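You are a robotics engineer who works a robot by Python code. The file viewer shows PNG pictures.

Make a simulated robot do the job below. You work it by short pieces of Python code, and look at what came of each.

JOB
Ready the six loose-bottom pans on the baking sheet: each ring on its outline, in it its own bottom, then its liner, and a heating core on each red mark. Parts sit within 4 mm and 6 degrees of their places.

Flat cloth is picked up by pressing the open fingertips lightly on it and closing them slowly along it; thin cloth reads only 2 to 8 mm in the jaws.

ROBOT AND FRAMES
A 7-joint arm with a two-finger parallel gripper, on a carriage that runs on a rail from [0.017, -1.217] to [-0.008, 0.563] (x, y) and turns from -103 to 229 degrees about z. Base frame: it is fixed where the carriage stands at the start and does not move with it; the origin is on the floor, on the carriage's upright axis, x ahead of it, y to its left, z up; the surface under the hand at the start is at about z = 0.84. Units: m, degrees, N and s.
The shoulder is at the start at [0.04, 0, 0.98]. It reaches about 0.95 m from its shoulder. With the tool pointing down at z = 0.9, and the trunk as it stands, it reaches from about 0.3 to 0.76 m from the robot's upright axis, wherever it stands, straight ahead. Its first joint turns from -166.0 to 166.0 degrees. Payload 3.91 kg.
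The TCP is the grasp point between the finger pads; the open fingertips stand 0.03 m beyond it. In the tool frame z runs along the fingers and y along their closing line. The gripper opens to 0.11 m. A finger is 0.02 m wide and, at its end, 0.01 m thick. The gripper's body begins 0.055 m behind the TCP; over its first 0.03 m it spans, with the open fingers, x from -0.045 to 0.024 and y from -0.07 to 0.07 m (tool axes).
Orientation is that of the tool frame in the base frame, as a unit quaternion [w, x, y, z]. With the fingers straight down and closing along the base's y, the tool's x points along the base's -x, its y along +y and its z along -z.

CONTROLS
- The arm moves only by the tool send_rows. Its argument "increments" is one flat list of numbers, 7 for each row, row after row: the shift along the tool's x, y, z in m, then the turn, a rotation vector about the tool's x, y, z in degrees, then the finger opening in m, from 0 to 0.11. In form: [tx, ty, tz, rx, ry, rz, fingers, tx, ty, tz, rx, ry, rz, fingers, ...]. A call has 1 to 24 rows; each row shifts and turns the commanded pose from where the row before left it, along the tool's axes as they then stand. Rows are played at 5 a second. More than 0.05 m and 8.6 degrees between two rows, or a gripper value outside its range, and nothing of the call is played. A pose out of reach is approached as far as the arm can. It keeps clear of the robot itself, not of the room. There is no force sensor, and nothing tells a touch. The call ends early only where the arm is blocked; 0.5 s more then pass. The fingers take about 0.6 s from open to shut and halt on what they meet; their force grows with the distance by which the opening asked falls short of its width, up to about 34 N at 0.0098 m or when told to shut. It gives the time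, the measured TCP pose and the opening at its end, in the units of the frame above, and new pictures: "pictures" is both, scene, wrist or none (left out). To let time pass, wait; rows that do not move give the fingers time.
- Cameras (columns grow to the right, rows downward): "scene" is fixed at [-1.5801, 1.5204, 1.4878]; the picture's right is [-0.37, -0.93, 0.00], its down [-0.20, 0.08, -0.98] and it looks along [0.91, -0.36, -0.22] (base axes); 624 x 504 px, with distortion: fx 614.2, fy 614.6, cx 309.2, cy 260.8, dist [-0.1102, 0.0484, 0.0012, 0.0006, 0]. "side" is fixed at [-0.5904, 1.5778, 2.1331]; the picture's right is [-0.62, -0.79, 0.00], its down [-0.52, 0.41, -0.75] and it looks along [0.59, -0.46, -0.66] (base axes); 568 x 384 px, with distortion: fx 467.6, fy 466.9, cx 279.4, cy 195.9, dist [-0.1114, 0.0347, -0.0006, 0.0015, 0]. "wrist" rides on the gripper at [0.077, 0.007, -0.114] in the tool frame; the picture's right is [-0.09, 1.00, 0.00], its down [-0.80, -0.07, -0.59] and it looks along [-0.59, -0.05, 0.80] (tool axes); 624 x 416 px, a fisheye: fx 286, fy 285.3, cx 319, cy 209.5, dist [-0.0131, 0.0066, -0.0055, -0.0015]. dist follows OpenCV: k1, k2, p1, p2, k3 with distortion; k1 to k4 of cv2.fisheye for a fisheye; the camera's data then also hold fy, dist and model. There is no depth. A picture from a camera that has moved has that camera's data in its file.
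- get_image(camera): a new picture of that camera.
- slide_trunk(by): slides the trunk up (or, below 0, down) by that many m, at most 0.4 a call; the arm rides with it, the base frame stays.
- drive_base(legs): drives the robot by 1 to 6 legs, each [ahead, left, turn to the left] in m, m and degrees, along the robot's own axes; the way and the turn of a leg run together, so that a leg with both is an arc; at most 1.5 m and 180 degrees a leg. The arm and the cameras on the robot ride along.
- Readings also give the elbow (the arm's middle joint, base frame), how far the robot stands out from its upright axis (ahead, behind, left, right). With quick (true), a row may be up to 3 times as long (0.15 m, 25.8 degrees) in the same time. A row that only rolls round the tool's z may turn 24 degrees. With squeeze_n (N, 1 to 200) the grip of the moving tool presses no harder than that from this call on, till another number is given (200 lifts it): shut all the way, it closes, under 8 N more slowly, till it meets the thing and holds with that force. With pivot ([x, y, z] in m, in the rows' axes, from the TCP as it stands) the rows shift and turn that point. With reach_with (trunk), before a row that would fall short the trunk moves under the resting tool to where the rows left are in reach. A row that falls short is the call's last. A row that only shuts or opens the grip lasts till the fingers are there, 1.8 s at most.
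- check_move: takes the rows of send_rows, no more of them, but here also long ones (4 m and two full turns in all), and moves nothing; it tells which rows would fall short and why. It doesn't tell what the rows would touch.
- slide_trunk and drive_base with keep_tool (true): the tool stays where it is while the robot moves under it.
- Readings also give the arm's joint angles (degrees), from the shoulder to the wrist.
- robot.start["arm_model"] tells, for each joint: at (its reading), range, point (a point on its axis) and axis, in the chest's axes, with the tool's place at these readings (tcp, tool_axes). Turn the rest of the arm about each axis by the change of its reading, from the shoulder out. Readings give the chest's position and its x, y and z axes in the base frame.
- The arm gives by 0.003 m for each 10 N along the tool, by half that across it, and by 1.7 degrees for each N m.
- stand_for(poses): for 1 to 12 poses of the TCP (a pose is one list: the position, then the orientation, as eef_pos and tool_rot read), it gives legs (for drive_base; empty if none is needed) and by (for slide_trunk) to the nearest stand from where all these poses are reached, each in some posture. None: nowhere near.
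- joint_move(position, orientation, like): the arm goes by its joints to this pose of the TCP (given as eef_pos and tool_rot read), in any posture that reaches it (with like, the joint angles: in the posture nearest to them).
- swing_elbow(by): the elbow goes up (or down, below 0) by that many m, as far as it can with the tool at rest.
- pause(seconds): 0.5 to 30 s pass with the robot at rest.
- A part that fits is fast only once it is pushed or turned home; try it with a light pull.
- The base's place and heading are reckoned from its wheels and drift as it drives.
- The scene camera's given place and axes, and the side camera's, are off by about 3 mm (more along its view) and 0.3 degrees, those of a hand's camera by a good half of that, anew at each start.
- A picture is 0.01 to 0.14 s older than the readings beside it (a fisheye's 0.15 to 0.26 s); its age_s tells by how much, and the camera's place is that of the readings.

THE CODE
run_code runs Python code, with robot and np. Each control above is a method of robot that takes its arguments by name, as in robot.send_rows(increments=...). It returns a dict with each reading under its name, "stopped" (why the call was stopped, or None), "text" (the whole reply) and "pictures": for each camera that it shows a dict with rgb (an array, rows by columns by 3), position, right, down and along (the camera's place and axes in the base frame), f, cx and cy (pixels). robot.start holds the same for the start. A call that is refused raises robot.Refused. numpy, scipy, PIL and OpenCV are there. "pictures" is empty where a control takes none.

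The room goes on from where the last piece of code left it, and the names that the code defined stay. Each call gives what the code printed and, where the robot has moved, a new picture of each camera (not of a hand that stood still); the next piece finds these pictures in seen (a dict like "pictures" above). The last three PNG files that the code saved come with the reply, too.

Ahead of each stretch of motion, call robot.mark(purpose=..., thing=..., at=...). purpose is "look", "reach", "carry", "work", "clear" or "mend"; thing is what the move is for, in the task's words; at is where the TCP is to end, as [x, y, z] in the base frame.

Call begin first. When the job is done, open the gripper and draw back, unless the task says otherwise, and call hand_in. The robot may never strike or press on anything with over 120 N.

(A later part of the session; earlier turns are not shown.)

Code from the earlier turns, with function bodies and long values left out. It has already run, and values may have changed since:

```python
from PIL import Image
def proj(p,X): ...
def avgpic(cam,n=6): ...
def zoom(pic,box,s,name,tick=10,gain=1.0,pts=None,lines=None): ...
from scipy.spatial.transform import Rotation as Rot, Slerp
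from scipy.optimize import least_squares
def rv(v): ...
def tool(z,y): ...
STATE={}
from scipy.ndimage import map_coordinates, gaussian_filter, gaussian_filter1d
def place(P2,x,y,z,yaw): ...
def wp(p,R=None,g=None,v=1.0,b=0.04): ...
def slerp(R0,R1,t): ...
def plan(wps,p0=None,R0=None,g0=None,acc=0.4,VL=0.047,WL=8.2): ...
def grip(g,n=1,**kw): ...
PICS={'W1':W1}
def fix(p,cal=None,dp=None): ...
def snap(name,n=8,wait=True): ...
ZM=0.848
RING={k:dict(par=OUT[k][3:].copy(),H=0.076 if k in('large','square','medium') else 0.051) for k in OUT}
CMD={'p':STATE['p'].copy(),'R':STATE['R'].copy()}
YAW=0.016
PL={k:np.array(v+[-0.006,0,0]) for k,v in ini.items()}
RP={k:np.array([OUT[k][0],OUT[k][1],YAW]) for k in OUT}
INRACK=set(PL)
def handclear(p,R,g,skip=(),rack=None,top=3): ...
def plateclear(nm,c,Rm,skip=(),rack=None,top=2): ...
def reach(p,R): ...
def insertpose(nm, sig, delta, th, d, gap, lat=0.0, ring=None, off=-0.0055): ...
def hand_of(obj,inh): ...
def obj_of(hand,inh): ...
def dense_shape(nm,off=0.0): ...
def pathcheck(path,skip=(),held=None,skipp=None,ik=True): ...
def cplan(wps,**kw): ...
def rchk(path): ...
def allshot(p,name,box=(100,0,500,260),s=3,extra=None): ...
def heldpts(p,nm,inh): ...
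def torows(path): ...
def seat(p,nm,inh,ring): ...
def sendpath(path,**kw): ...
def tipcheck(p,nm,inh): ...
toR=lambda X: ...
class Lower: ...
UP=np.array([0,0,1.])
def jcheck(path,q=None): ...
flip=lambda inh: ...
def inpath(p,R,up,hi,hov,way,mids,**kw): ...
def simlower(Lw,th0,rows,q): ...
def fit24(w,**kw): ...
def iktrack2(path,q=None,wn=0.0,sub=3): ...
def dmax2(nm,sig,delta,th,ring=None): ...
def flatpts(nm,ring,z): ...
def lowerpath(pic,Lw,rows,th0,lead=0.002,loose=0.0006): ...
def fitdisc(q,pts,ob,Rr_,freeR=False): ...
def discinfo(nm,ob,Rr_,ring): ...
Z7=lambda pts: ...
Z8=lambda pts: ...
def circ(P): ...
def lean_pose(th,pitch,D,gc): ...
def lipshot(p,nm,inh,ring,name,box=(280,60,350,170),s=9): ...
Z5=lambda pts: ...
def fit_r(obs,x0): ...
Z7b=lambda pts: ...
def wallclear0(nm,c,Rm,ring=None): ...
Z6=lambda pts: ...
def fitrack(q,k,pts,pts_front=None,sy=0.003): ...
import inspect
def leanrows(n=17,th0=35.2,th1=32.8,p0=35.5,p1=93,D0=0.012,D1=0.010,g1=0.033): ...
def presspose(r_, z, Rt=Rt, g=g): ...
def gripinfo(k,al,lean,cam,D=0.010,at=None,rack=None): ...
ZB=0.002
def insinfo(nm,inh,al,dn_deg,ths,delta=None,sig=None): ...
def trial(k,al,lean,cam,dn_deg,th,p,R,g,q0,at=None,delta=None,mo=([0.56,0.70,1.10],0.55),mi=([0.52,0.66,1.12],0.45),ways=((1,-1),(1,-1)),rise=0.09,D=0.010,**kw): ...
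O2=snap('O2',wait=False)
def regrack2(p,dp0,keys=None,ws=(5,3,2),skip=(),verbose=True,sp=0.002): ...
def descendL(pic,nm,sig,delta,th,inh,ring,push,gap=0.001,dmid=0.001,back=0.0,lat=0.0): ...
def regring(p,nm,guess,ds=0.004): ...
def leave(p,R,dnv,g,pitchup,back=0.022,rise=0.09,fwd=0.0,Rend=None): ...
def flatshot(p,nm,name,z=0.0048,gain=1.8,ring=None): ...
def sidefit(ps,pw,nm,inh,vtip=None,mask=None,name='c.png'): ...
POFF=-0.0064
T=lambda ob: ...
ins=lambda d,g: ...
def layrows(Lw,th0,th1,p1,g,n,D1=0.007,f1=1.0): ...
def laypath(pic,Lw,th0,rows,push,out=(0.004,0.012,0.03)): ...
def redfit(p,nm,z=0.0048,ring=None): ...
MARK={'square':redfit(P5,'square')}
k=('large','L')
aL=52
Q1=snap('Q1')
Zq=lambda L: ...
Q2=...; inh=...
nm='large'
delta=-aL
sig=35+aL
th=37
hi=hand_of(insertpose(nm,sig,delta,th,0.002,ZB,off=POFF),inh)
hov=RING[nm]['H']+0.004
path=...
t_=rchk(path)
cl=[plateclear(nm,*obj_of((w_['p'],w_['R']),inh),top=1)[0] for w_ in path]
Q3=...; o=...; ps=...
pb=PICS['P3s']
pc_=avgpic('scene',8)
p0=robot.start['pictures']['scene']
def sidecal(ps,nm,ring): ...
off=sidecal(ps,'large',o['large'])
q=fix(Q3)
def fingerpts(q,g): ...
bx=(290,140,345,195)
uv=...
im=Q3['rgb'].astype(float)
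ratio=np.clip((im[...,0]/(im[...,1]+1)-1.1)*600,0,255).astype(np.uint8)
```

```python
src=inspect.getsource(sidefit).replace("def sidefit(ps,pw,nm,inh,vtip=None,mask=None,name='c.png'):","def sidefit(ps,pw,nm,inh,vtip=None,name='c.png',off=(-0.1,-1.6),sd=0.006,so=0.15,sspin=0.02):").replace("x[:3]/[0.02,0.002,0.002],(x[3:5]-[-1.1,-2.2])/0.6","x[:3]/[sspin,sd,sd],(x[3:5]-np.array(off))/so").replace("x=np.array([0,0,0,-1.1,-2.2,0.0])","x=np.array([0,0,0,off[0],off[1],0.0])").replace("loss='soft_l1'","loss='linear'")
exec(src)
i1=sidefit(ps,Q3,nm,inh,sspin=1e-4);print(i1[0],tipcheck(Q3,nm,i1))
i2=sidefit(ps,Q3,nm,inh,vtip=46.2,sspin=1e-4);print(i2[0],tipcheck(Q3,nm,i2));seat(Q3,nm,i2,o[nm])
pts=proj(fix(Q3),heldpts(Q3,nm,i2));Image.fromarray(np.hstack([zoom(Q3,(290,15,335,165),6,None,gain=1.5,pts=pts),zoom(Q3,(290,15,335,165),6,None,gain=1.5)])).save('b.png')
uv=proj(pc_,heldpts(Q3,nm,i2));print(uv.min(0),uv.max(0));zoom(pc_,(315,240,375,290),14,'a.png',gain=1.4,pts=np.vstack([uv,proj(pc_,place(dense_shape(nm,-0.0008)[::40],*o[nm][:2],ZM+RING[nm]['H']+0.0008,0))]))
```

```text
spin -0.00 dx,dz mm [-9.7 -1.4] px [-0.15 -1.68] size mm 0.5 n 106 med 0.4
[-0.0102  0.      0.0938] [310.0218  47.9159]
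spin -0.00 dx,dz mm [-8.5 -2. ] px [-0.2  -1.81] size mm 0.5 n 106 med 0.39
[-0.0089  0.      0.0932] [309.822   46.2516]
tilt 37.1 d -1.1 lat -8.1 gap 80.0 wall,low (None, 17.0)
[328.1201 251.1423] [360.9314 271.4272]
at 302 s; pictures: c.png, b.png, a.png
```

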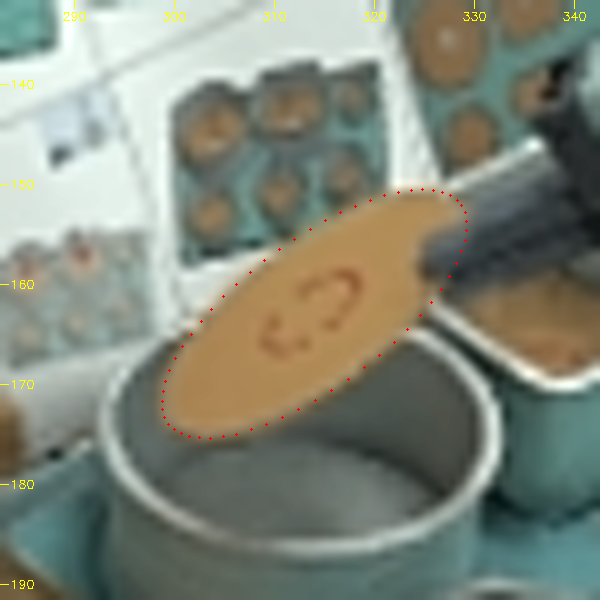

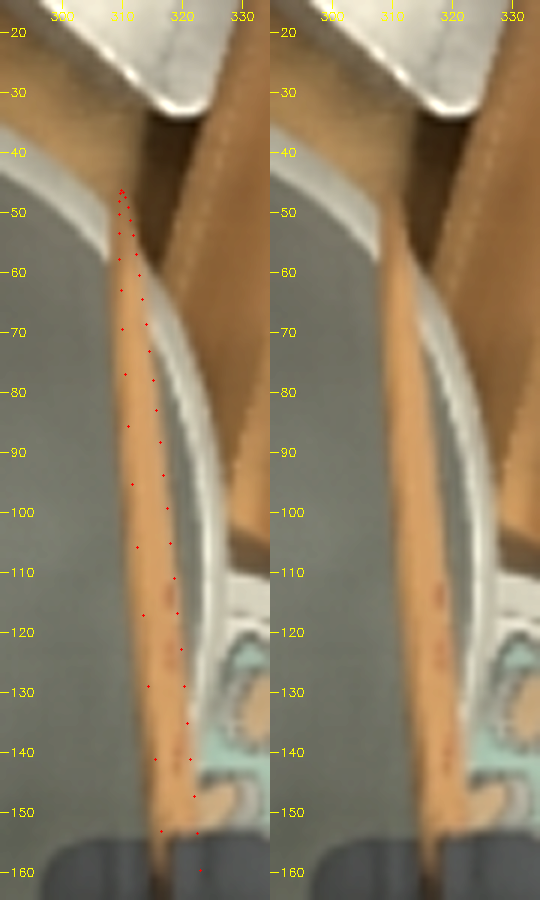

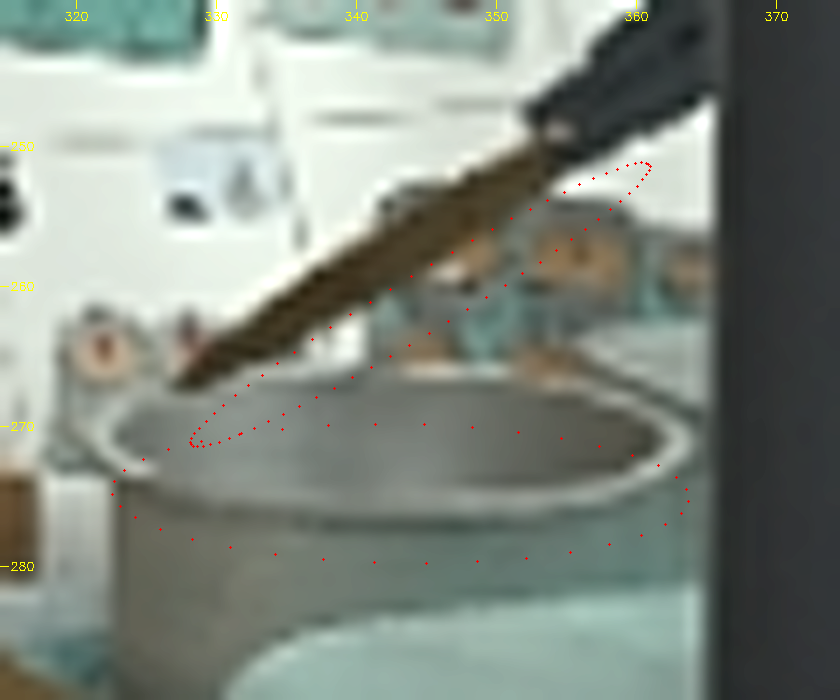

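```python
inh=(np.array([-0.009,0,0.0935]),inh[1]);v=inh[1].T@(inh[0]-[0,0,0.022]);delta=np.degrees(np.arctan2(v[1],v[0]));print(delta)
ring=o[nm].copy();RP[nm]=ring.copy()
for dnn in (35,28,42):
    sig=dnn-delta;h=hand_of(insertpose(nm,sig,delta,th,0.007,ZB,ring=ring,off=POFF),inh);print(dnn,'turn',np.degrees(Rot.from_matrix(h[1]@fix(Q3)['R'].T).as_rotvec()).round(1),reach(*h))
    path=cplan(descendL(Q3,nm,sig,delta,th,inh,ring,0.0035,lat=-0.0004));pathcheck(path);jcheck(path,STATE['q'])
```

```text
-59.377620627485946
35 turn [3.6 2.5 5.8] 0.3618070993699736
dmax 6.8
rows 12 max reach 0.363 min 0.324 hand [('ring large', 18.3, 11, 'finger'), ('ring square', 27.5, 11, 'body'), ('ring heart', 41.8, 11, 'body'), ('ring hex', 106.1, 3, 'finger')]
   q end [-13.  52. -49. 133. 108.  86. -65.] margins [143.  66.  87.   8.  56.  29. 107.] max step 2.0 err 0.0000 arm (114, 'ring medium') elbow end [0.35 0.61 1.35]
28 turn [ 3.7  2.3 -1.2] 0.3357888197233373
dmax 6.8
rows 11 max reach 0.338 min 0.324 hand [('ring large', 18.3, 10, 'finger'), ('ring square', 39.7, 10, 'body'), ('ring heart', 41.0, 10, 'body'), ('ring hex', 93.4, 3, 'finger')]
   q end [-15.  51. -49. 138. 115.  84. -64.] margins [143.  67.  88.   7.  49.  30. 108.] max step 2.0 err 0.0000 arm (123, 'ring heart') elbow end [0.34 0.62 1.36]
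42 turn [ 3.4  2.7 12.7] 0.38901443859838264
dmax 6.8
rows 15 max reach 0.390 min 0.324 hand [('ring square', 17.3, 14, 'body'), ('ring large', 18.3, 14, 'finger'), ('ring heart', 43.3, 14, 'body'), ('ring hex', 112.3, 5, 'finger')]
   q end [-11.  54. -49. 128. 102.  88. -66.] margins [143.  64.  87.   8.  60.  27. 106.] max step 2.0 err 0.0000 arm (106, 'ring medium') elbow end [0.35 0.6  1.35]
at 302 s; pictures: none, as the robot has not moved
```

```python
sig=28.5-delta
path=cplan(descendL(Q3,nm,sig,delta,th,inh,ring,0.0033));pathcheck(path);jcheck(path,STATE['q'])
robot.mark(purpose='carry',thing='large liner',at=list(path[-1]['p']))
r=sendpath(path)
Q4=snap('Q4');o=regring(Q4,nm,ring+[0.003,0.0017,0]);seat(Q4,nm,inh,o[nm])
allshot(Q4,'a.png',extra=heldpts(Q4,nm,inh),box=(150,0,450,260))
```

```text
dmax 6.8
rows 11 max reach 0.339 min 0.324 hand [('ring large', 18.3, 10, 'finger'), ('ring square', 39.2, 10, 'body'), ('ring heart', 41.0, 10, 'body'), ('ring hex', 93.4, 3, 'finger')]
   q end [-15.  51. -49. 138. 115.  84. -64.] margins [143.  67.  88.   7.  49.  30. 108.] max step 2.0 err 0.0000 arm (123, 'ring heart') elbow end [0.34 0.62 1.36]
rows 11 t 304.2 p [0.4521 0.5061 0.9482] err mm [ 1.1 -0.   0. ] deg [ 0.18  0.35 -0.14] open 0.0002 q [-15.1, 51.1, -48.9, 137.6, 114.6, 83.9, -63.4]
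[(82, [-1.3, -0.5]), (82, [-1.3, -0.5]), (82, [-1.3, -0.6]), (82, [-1.3, -0.5]), (82, [-1.3, -0.5])]
cam [-0.95 -1.26 -2.   -0.05  0.07 -0.01] outline pts 40 large [-1.3 -0.5] yaw 0.0
tilt 37.1 d 7.6 lat -0.7 gap 3.2 wall,low (0.42, 9.4)
at 305 s; pictures: scene, wrist, side, a.png
```

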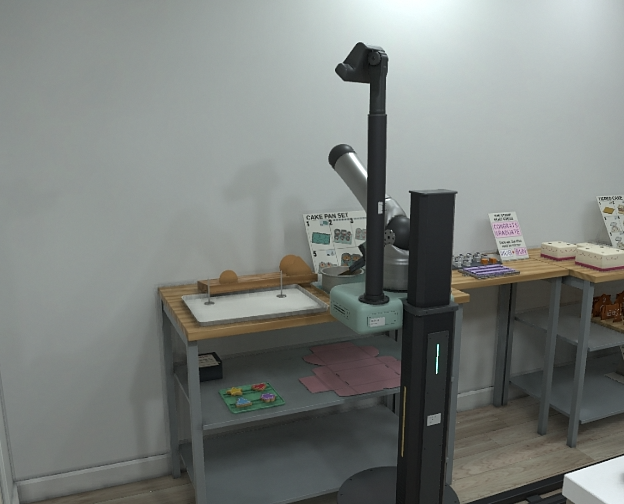

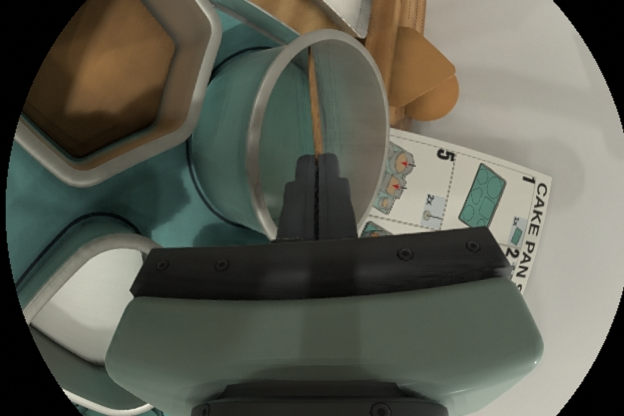

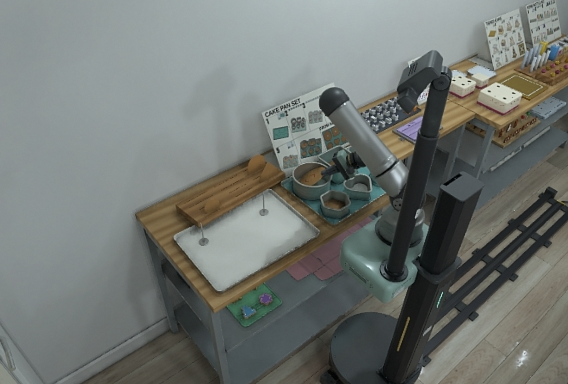

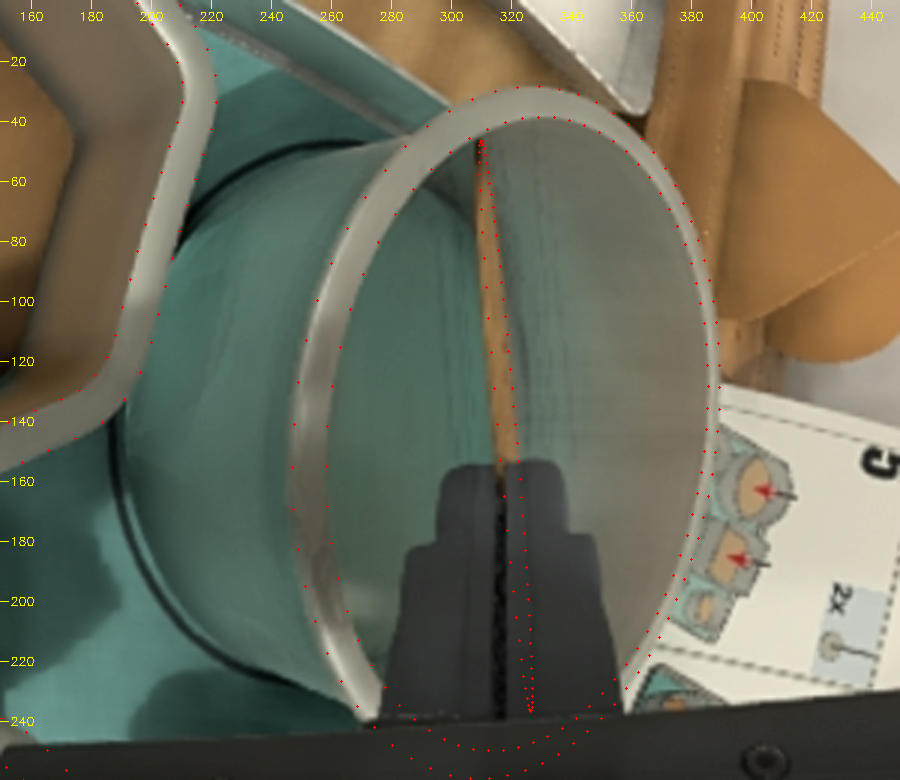

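```python
ring=o[nm].copy();RP[nm]=ring.copy();Lw=Lower(nm,sig,delta,inh,ring,t=0.0015,z0=ZB);print(Lw.D0,Lw.xA,np.degrees(Lw.al))
rows=layrows(Lw,37,28.5,76,0.015,8,f1=0.3,D1=0.006);Lw.show(rows);A_,B_=laypath(Q4,Lw,37,rows,-0.0005,out=(0.004,0.014,0.038,0.066,0.08));B_[0]=dict(p=CMD['p'].copy(),R=CMD['R'].copy(),g=0.015);jcheck(B_,STATE['q']);print(np.round(torows(B_),4));pathcheck(B_)
```

```text
0.009690798180307977 0.00020942707846777035 7.174324236482296
[34.1 39.7  9.4 15.   1. ] wall 10.5 upper finger over plate 12.4 reach 0.340 [(40.1, 'ring square', 'body')]
[33.4 45.1  8.9 15.   0.9] wall 9.8 upper finger over plate 11.2 reach 0.343 [(44.5, 'ring square', 'body')]
[32.7 50.4  8.4 15.   0.8] wall 8.8 upper finger over plate 9.9 reach 0.348 [(46.0, 'ring hex', 'finger')]
[31.8 55.8  7.9 15.   0.7] wall 7.8 upper finger over plate 8.7 reach 0.355 [(44.3, 'ring hex', 'finger')]
[31.  61.2  7.4 15.   0.6] wall 6.8 upper finger over plate 7.4 reach 0.363 [(42.6, 'ring hex', 'finger')]
[30.1 66.6  6.9 15.   0.5] wall 5.8 upper finger over plate 6.1 reach 0.374 [(41.1, 'ring hex', 'finger')]
[29.2 72.   6.4 15.   0.4] wall 4.9 upper finger over plate 4.9 reach 0.385 [(39.8, 'ring hex', 'finger')]
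[28.5 76.   6.  15.   0.3] wall 4.3 upper finger over plate 3.9 reach 0.395 [(38.8, 'ring hex', 'finger')]
wall [10.1, 9.4, 8.4, 7.4, 6.3, 5.3, 4.4, 3.9, 3.9, 4.4, 26.1, 53.3, 67.1]
   q end [-45.  42. -75. 129.  71.  57. -13.] margins [119.  67.  72.  10.  50.  34. 110.] max step 7.0 err 0.0002 arm (130, 'ring heart') elbow end [0.24 0.73 1.42]
[[ 0.0007 -0.0006  0.0015  2.6649 -0.372  -0.0622  0.015 ]
 [ 0.0001  0.0004  0.0008  5.3498 -0.6651  0.5946  0.015 ]
 [ 0.0001  0.0003  0.001   5.3566 -0.665   0.53    0.015 ]
 [ 0.0001  0.0004  0.0012  5.3627 -0.6648  0.4652  0.015 ]
 [ 0.0001  0.0004  0.0014  5.3679 -0.6647  0.4004  0.015 ]
 [ 0.0001  0.0006  0.0017  5.3724 -0.6645  0.3355  0.015 ]
 [ 0.0002  0.0007  0.0019  5.376  -0.6644  0.2706  0.015 ]
 [ 0.0001  0.0007  0.0015  4.034  -0.4984  0.1603  0.015 ]
 [ 0.0001  0.     -0.004   0.      0.      0.      0.015 ]
 [ 0.0004  0.     -0.01    0.      0.      0.      0.015 ]
 [ 0.0009  0.     -0.024   0.      0.      0.      0.015 ]
 [ 0.001   0.0001 -0.028   0.      0.      0.      0.015 ]
 [ 0.0005  0.     -0.014   0.      0.      0.      0.015 ]]
rows 13 max reach 0.395 min 0.339 hand [('ring large', 5.5, 8, 'finger'), ('ring hex', 39.3, 7, 'finger'), ('ring square', 40.4, 0, 'body'), ('ring heart', 43.5, 0, 'body')]
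at 305 s; pictures: none, as the robot has not moved
```

```python
rows=layrows(Lw,37,27.8,78,0.015,8,f1=0.3,D1=0.006);A_,B_=laypath(Q4,Lw,37,rows,-0.0005,out=(0.004,0.014,0.038,0.068,0.085));B_[0]=dict(p=CMD['p'].copy(),R=CMD['R'].copy(),g=0.015)
robot.mark(purpose='clear',thing='large liner',at=list(B_[-1]['p']));grip(0.015)
r=sendpath(B_)
Q5=snap('Q5');o=regring(Q5,nm,ring);flatshot(Q5,nm,'b.png');zoom(Q5,(380,0,624,260),4,'a.png',tick=20,gain=1.4)
MARK['large']=redfit(Q5,'large')
```

```text
wall [10.1, 9.2, 8.1, 6.9, 5.7, 4.6, 3.7, 3.2, 3.2, 3.4, 25.1, 54.5, 71.2]
grip 0.015 -> 0.0153 t 305.3 p [0.4519 0.5061 0.9481] None
rows 13 t 308.4 p [0.4442 0.5032 1.0219] err mm [ 1.9 -0.8 -0.3] deg [ 0.28 -0.01  0.1 ] open 0.0153 q [-46.6, 43.1, -76.3, 127.3, 68.3, 58.7, -10.5]
[(98, [-0.7, -0.1]), (98, [-0.7, -0.1]), (98, [-0.7, -0.1]), (98, [-0.7, -0.1]), (98, [-0.7, -0.1])]
cam [ 0.26 -0.08  0.74 -0.07  0.24 -0.09] outline pts 60 large [-0.7 -0.1] yaw 0.0
large mark [0.5084 0.5419] r 22.4 off ring [0.4 0.3] off outline [-0.3  0.2] n 90 rms 0.08
at 309 s; pictures: scene, wrist, side, b.png, a.png
```

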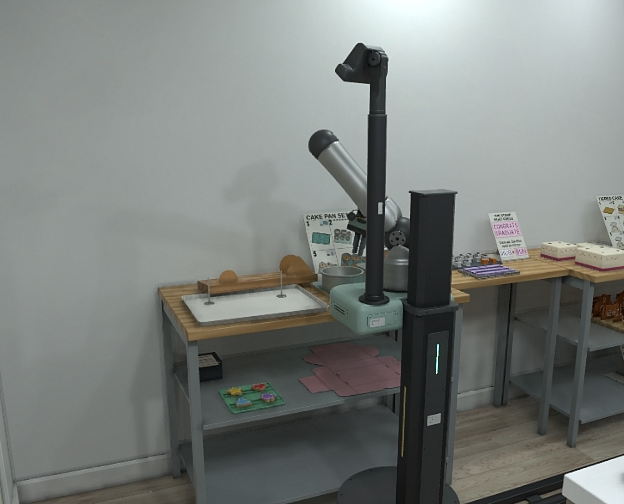

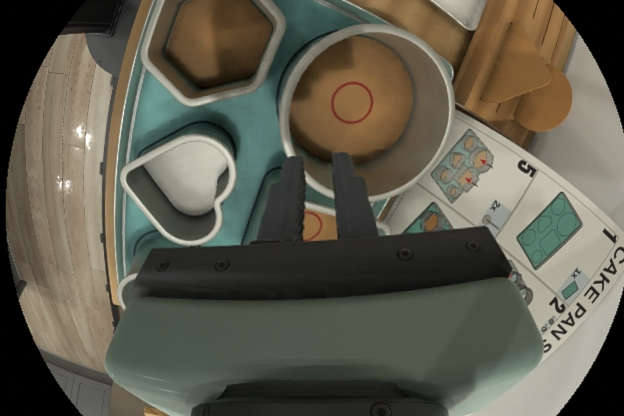

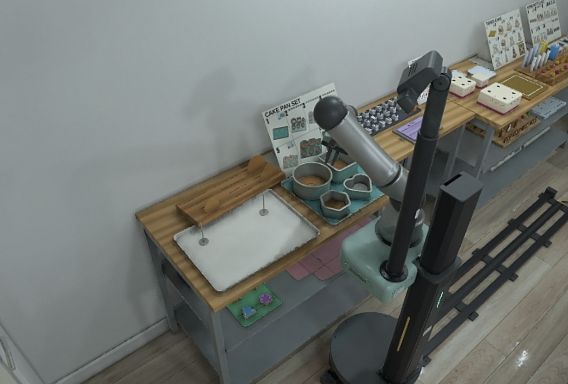

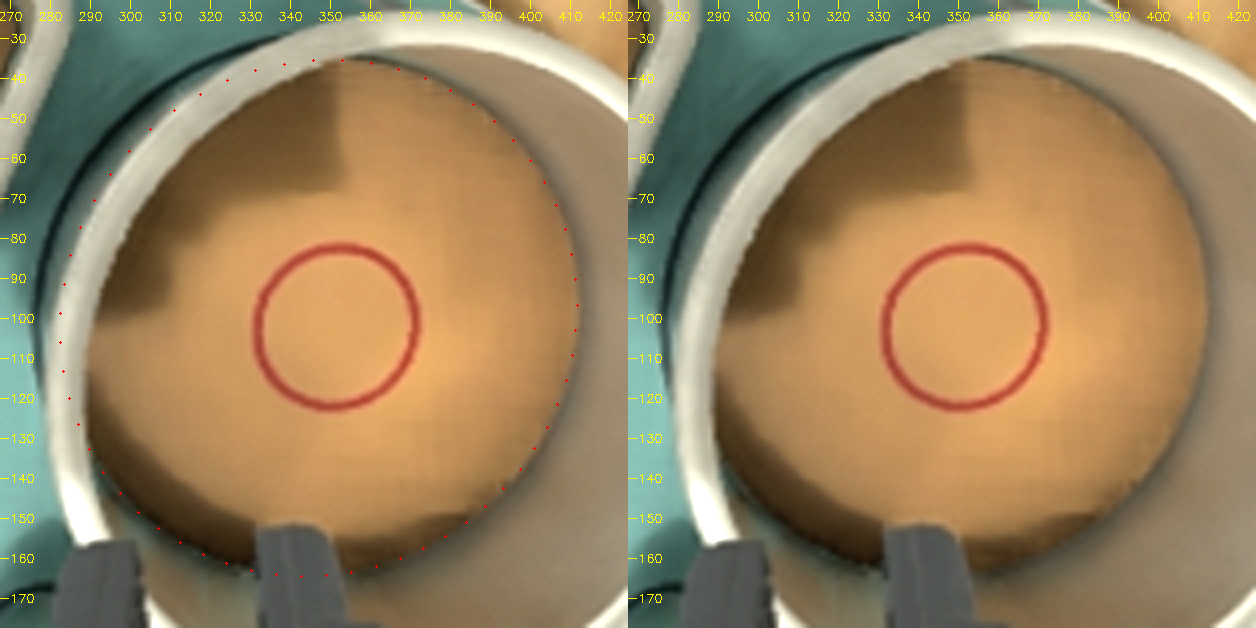

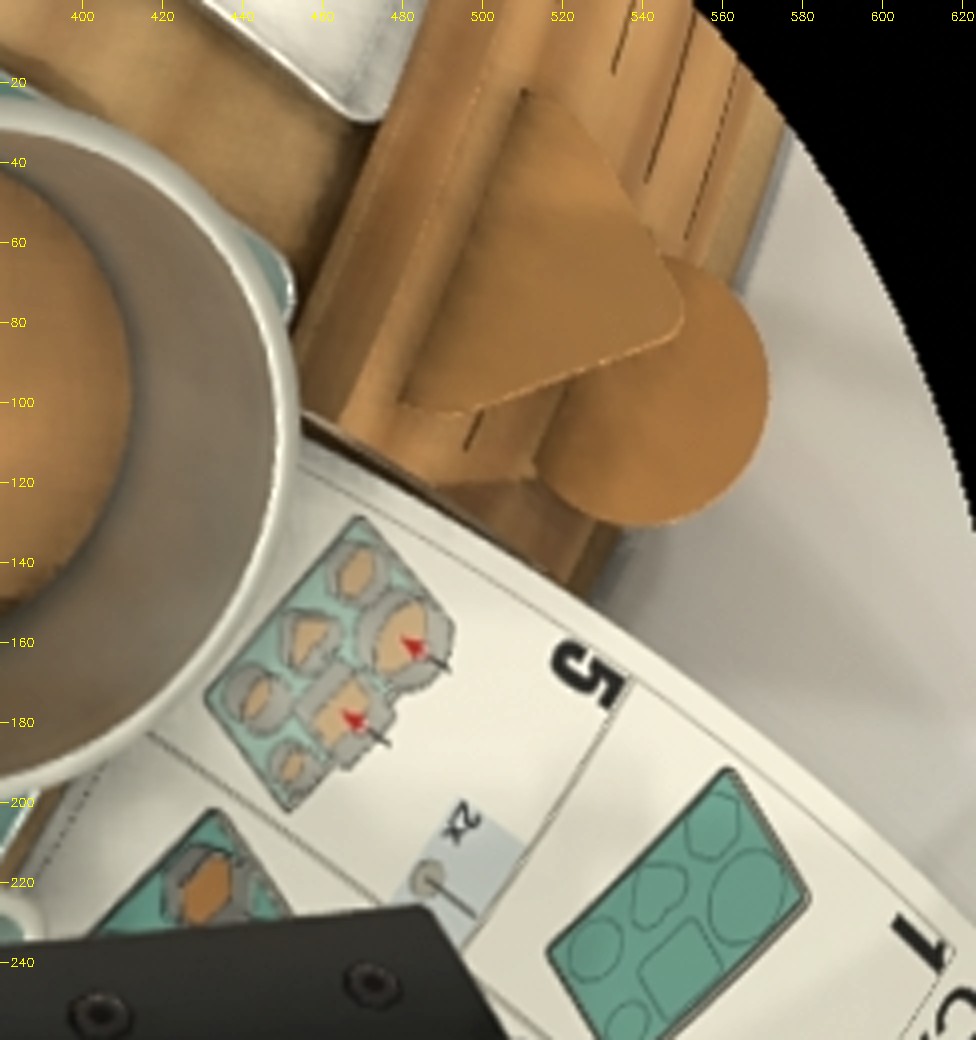

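```python
ps2=avgpic('side',12);pc2=avgpic('scene',12);PICS['Q5s']=ps2;PICS['Q5c']=pc2
def two(a,b,box,s,name,g=1.5): Image.fromarray(np.hstack([zoom(a,box,s,None,tick=5,gain=g),zoom(b,box,s,None,tick=5,gain=g)])).save(name)
two(pb,ps2,(150,190,215,245),12,'a.png');two(pb,ps2,(230,145,295,200),12,'b.png')
Image.fromarray(np.vstack([zoom(pc2,(175,260,255,305),14,None,tick=5,gain=1.5),zoom(pc2,(255,250,335,295),14,None,tick=5,gain=1.5)])).save('c.png')
```

```text
at 309 s; pictures: a.png, b.png, c.png
```

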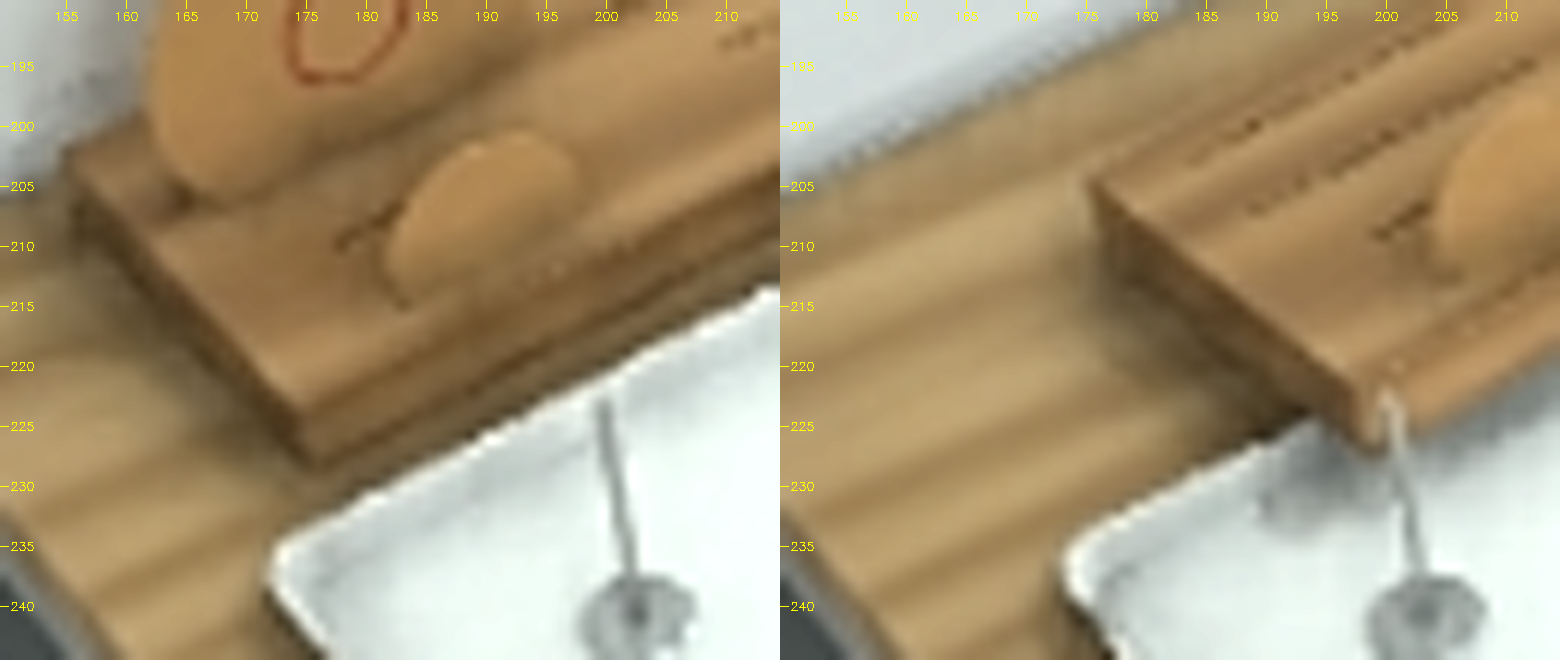

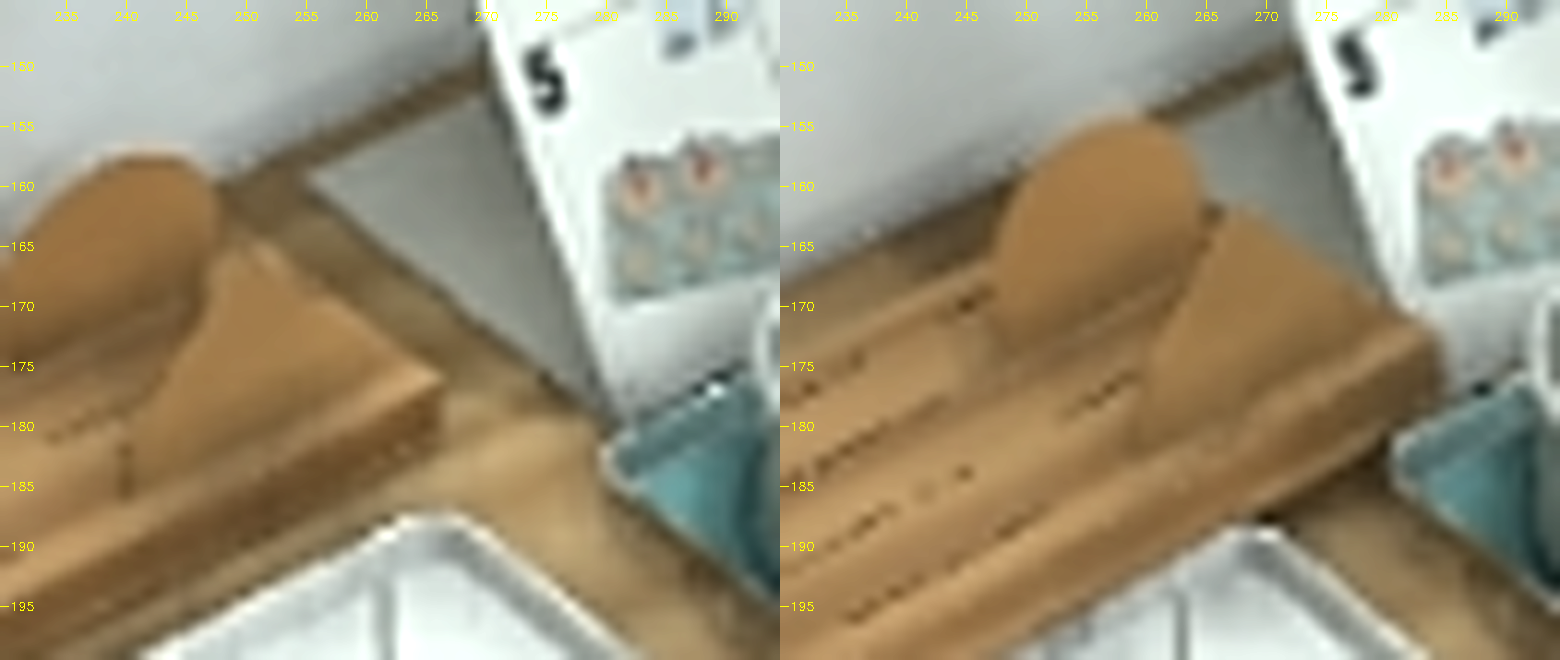

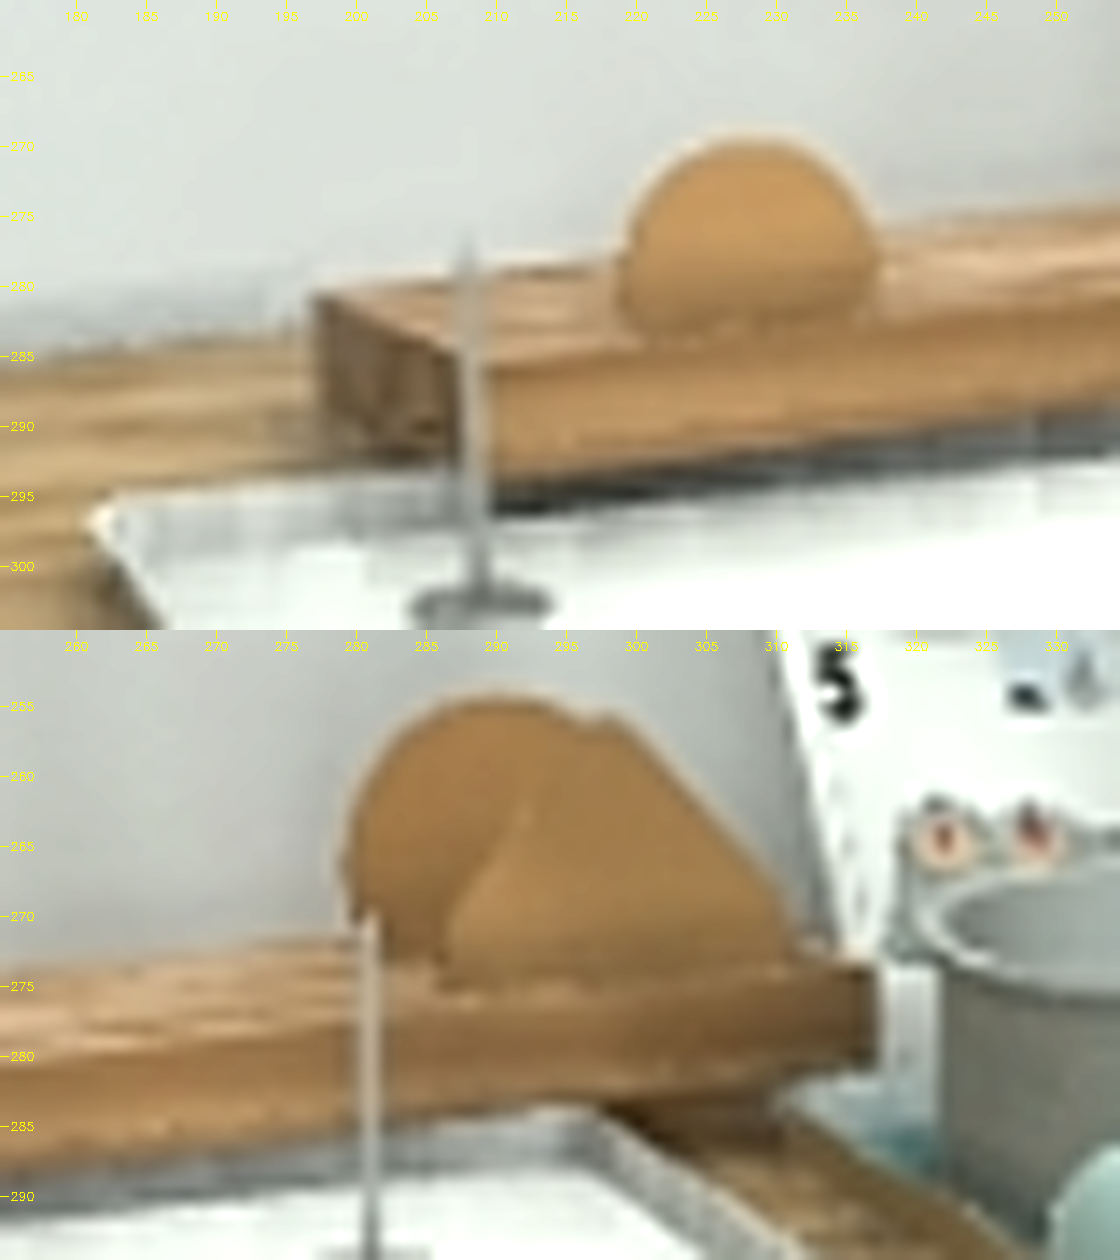

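```python
ZT=0.8385
def rk_c(ix,iy,iz,dims): return np.array([ix*dims[0]/2,iy*dims[1]/2,iz*dims[2]])
bef=[(pb,'s',(1,1,1),(154.7,202.0)),(pb,'s',(-1,1,1),(174.3,223.7)),(pb,'s',(-1,1,0),(175.5,228.7)),(pb,'s',(-1,-1,1),(266.3,176.0)),(pb,'s',(-1,-1,0),(266,181)),(p0,'c',(1,1,1),(180.3,279.3)),
 (fix(Q1),'w',(1,1,1),Zq([(540,310)])[0]),(fix(Q2),'w',(1,1,1),Zq([(555,339)])[0]),(fix(O2),'w',(1,1,1),Zq([(487,690)])[0]),(fix(O2),'w',(-1,1,1),Zq([(822,667)])[0])]
aft=[(ps2,'s',(1,1,1),(175.2,204.6)),(ps2,'s',(1,1,0),(176.8,210.3)),(ps2,'s',(-1,1,1),(198.0,222.3)),(ps2,'s',(-1,1,0),(199.2,227.8)),(ps2,'s',(-1,-1,1),(284.5,172.3)),(ps2,'s',(-1,-1,0),(284.5,177.5)),
 (pc2,'c',(1,1,1),(197.0,280.5)),(pc2,'c',(1,1,0),(197.4,288.3)),(pc2,'c',(-1,1,1),(208.7,286.0)),(pc2,'c',(-1,1,0),(209,294.2)),(pc2,'c',(-1,-1,1),(317.2,273.2)),(pc2,'c',(-1,-1,0),(317.3,281.0)),
 (fix(Q5),'w',(-1,-1,1),(464.6,104.6)),(fix(Q5),'w',(1,-1,1),(513.4,119.1)),(fix(Q3),'w',(-1,-1,1),(327.9,102.1))]
def rkres(x):
    dims=x[:3];off={'s':x[12:14],'c':x[14:16],'w':np.zeros(2)};r=[]
    Rb=rv(np.array([0,0,x[5]]));cb=np.r_[x[3:5],ZT];Ra=rv(x[9:12]);ca=x[6:9]
    for L,c,Rm in((bef,cb,Rb),(aft,ca,Ra)):
        for p_,t,ii,uv in L: r.append((proj(p_,(c+Rm@rk_c(*ii,dims))[None])[0]+off[t]-uv)/(0.5 if t!='w' else 2.0))
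    r.append((x[12:14]-[-0.1,-1.6])/0.7);r.append((x[14:16]-[-0.8,-4.3])/0.7);r.append([((ca+Ra@rk_c(1,1,0,dims))[2]-ZT)/0.001,((ca+Ra@rk_c(1,-1,0,dims))[2]-ZT)/0.001])
    return np.concatenate(r)
x0=np.r_[0.167,0.46,0.03,0.726,0.895,0.016,0.69,0.83,0.85,0,0.14,0,-0.1,-1.6,-0.8,-4.3]
s=least_squares(rkres,x0,x_scale=np.r_[[0.003]*5,0.01,[0.003]*3,[0.01]*3,[1]*4],loss='soft_l1');x=s.x
print('dims',x[:3].round(4),'before',x[3:5].round(4),np.degrees(x[5]).round(2),'after',x[6:9].round(4),np.degrees(x[9:12]).round(2),'offs',x[12:].round(2));print(s.fun.round(1))
RKD=x[:3].copy();RK0=(np.r_[x[3:5],ZT],rv(np.array([0,0,x[5]])));RK1=(x[6:9].copy(),rv(x[9:12]))
print('shift',(RK1[0]+RK1[1]@[0,0,0.015]-RK0[0]-[0,0,0.015]).round(4))
for ii in [(-1,-1,0),(-1,-1,1),(-1,1,0),(-1,1,1),(1,-1,0),(1,-1,1),(1,1,0),(1,1,1)]: print(ii,(RK0[0]+RK0[1]@rk_c(*ii,RKD)).round(3),(RK1[0]+RK1[1]@rk_c(*ii,RKD)).round(3))
def rkpts(RK):
    C=[rk_c(a,b,c,RKD) for c in(0,1) for a,b in((-1,-1),(-1,1),(1,1),(1,-1))];E=[(4,5),(5,6),(6,7),(7,4),(0,1),(1,2),(3,0),(0,4),(1,5),(2,6),(3,7)]
    return RK[0]+np.vstack([np.linspace(C[a],C[b],int(np.linalg.norm(C[a]-C[b])/0.008)+2) for a,b in E])@RK[1].T
zoom(Q5,(380,0,624,200),4,'a.png',tick=20,gain=1.4,pts=proj(fix(Q5),rkpts(RK1)))
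zoom(ps2,(150,140,310,250),7,'b.png',gain=1.3,pts=proj(ps2,np.vstack([rkpts(RK1),rkpts(RK0)[::2]]))+x[12:14])
```

```text
dims [0.1578 0.4485 0.0298] before [0.7273 0.8927] 1.53 after [0.6699 0.8308 0.8475] [-0.08  6.34  4.37] offs [-0.51 -2.48 -0.5  -4.3 ]
[ 0.3  0.2  0.6 -0.3  0.5  0.5 -0.5 -0.1  0.4  0.6 -2.4 -1.5 -0.3 -1.2 -0.6 -0.1  1.7  0.3 -2.1  0.2  0.4  0.1  0.2  0.3 -0.9 -0.5 -0.6  0.4 -0.6 -0.9  0.4
  0.1 -0.1  0.8  0.1  0.2  0.1  0.4  0.6 -0.1 -0.2  0.2  0.3 -0.6 -0.5  0.   3.5 12.7 -0.9 -1.4 -0.6 -1.3  0.4  0.   0.9 -0.4]
shift [-0.0557 -0.0619  0.0089]
(-1, -1, 0) [0.654 0.666 0.838] [0.609 0.601 0.856]
(-1, -1, 1) [0.654 0.666 0.868] [0.612 0.601 0.885]
(-1, 1, 0) [0.642 1.115 0.838] [0.575 1.048 0.857]
(-1, 1, 1) [0.642 1.115 0.868] [0.578 1.049 0.886]
(1, -1, 0) [0.812 0.671 0.838] [0.765 0.613 0.838]
(1, -1, 1) [0.812 0.671 0.868] [0.768 0.613 0.868]
(1, 1, 0) [0.8   1.119 0.838] [0.731 1.06  0.839]
(1, 1, 1) [0.8   1.119 0.868] [0.734 1.061 0.869]
at 309 s; pictures: a.png, b.png
```

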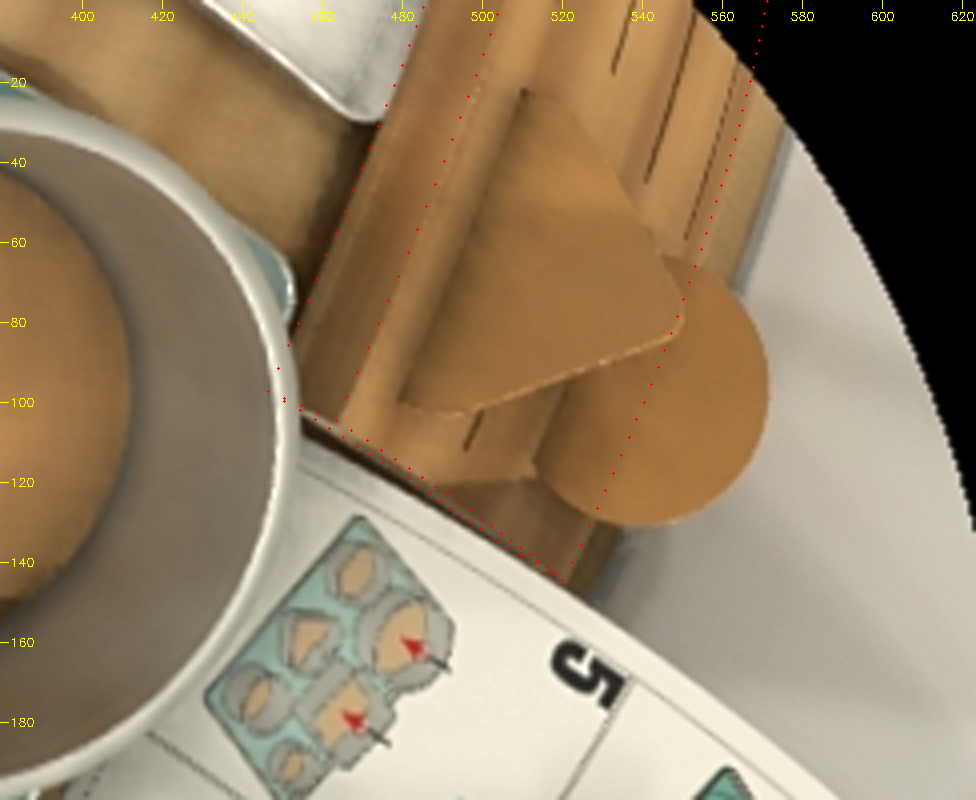

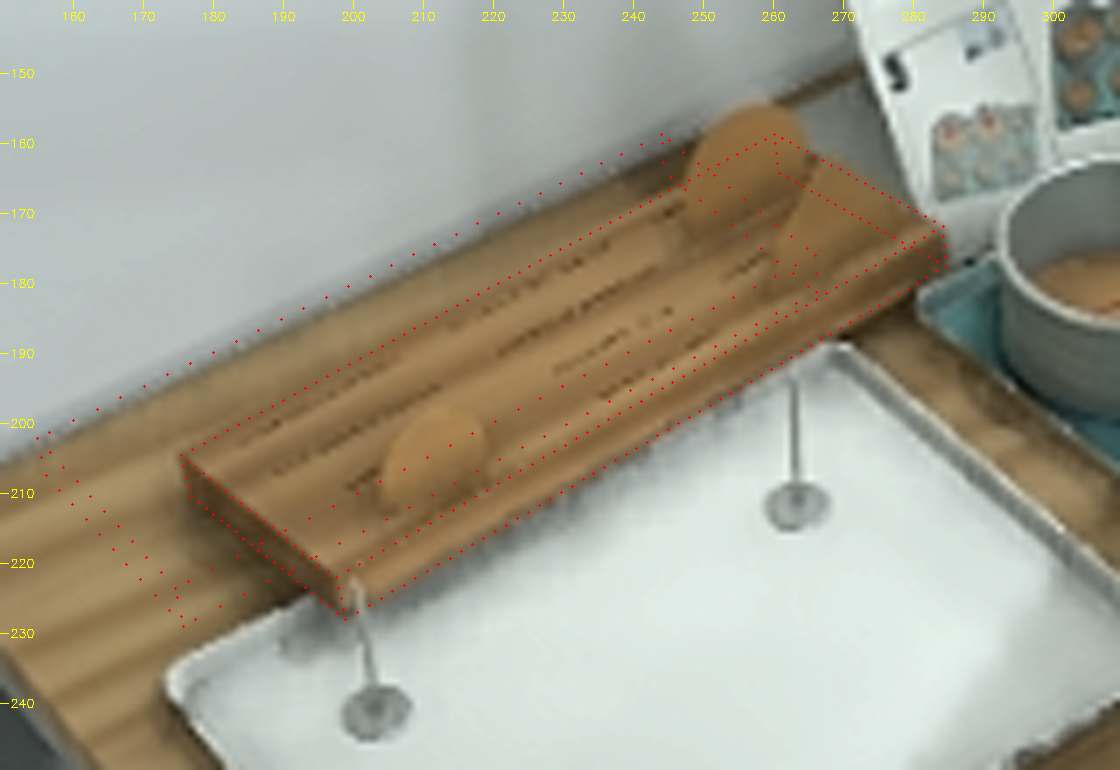

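```python
PL0={k_:v_.copy() for k_,v_ in PL.items()}
def setrack(RK):
    D=RK[1]@RK0[1].T;e=Rot.from_matrix(D).as_rotvec()
    for k_ in INRACK:
        v_=PL0[k_].copy();v_[:3]=RK[0]+D@(v_[:3]-RK0[0]);v_[4]+=e[1];PL[k_]=v_
    return e
setrack(RK1)
def rackpress(RK,depth,lean=22,loc=(0.036,0.0),g=0.09):
    yaw=np.arctan2(-RK[1][0,1],RK[1][1,1]);ex=np.array([np.cos(yaw),np.sin(yaw),0]);ey=np.cross(UP,ex);l=np.radians(lean);R=tool(ex*np.sin(l)-UP*np.cos(l),ey)
    c=RK[0]+RK[1]@[loc[0],loc[1],RKD[2]]-UP*depth
    return c-R@[0.01,0,0.03],R
RKE=(RK0[0]+[-0.006,0,0],rv(np.array([0,0,YAW])))
h1=rackpress(RK1,0.005);h2=rackpress(RKE,0.005);print(h1[0],h2[0],reach(*h1),reach(*h2),h1[1].round(2))
p,R=CMD['p'].copy(),CMD['R'].copy()
w=[wp([0.54,0.70,1.07],slerp(R,h1[1],0.55),0.06,b=0.1),wp(h1[0]+[-0.02,-0.005,0.09],h1[1],0.09,b=0.04),wp(h1[0]+[0,0,0.014],h1[1],0.09,v=0.6,b=0.004),wp(h1[0],h1[1],0.09,v=0.08)]
path=fit24(w);pathcheck(path,skip=('rack',));qe=jcheck(path,STATE['q']);print(rchk(path))
print(handclear(*h1,0.09,skip=('rack',),top=5));setrack(RKE);print(handclear(*h2,0.09,skip=('rack',),top=5));setrack(RK1)
jcheck(plan([wp(*h2,0.09,v=0.2)],p0=h1[0],R0=h1[1],g0=0.09),qe)
```

```text
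[0.7069 0.8335 0.8997] [0.7553 0.8932 0.8948] 0.6556041226939567 0.7268870764065213 [[-0.92 -0.08  0.37]
 [-0.07  1.    0.03]
 [-0.37  0.   -0.93]]
rows 16 max reach 0.656 min 0.396 hand [('table', 29.1, 15, 'finger'), (('medium', 'L'), 41.2, 14, 'finger'), ('corea', 54.5, 15, 'body'), (('heart', 'L'), 55.9, 7, 'finger')]
   q end [-51.  76. -58.  68.  69.  46. -15.] margins [ 98.  42.  70.  20.  95.  57. 157.] max step 8.0 err 0.0002 arm (121, 'corea') elbow end [0.29 0.84 1.21]
every row is in reach
[(29.1, 'table', 'finger'), (41.2, ('medium', 'L'), 'finger'), (54.5, 'corea', 'body'), (74.0, ('heart', 'L'), 'body'), (75.6, 'tray', 'finger')]
[(24.3, 'table', 'finger'), (41.3, ('medium', 'L'), 'finger'), (67.7, 'wall', 'body'), (82.6, ('heart', 'L'), 'body'), (82.9, ('small', 'L'), 'body')]
   q end [-42.  86. -64.  36.  63.  56.  10.] margins [114.  32.  83.  34.  96.  59. 160.] max step 5.0 err 0.0002 arm (112, 'wall') elbow end [0.33 0.8  1.15]
at 309 s; pictures: scene, wrist, side
```

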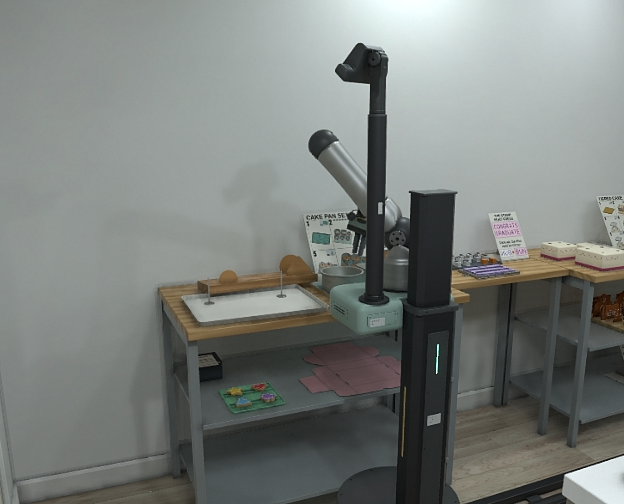

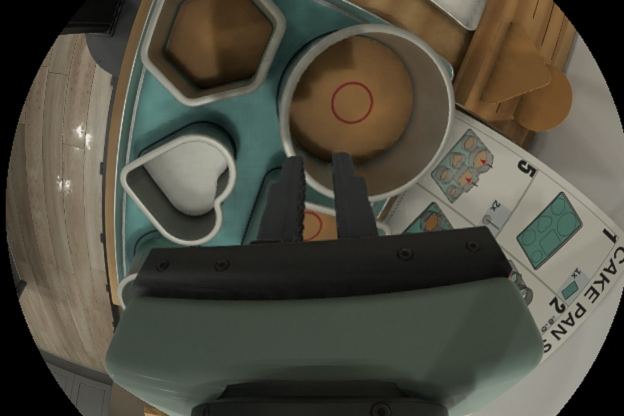

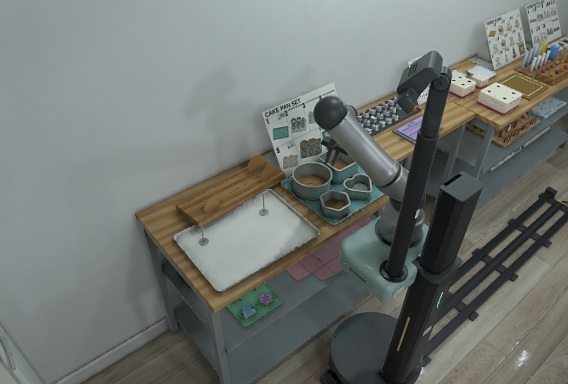

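```python
robot.mark(purpose='mend',thing='rack',at=list(h1[0]))
r=sendpath(path)
R1_=snap('R1');q=fix(R1_)
zoom(R1_,(0,0,624,300),2,'a.png',tick=20,gain=1.3,pts=proj(q,rkpts(RK1)))
print('cmd-meas',((STATE['p']-STATE['cp'])*1e3).round(1))
```

```text
rows 16 t 312.3 p [0.7062 0.8344 0.9116] err mm [-0.7  0.9 11.9] deg [ 0.11 -0.62 -0.03] open 0.0901 q [-51.2, 75.0, -58.1, 68.5, 68.4, 45.7, -14.6]
cmd-meas [-0.7  0.9 11.9]
at 313 s; pictures: scene, wrist, side, a.png
```

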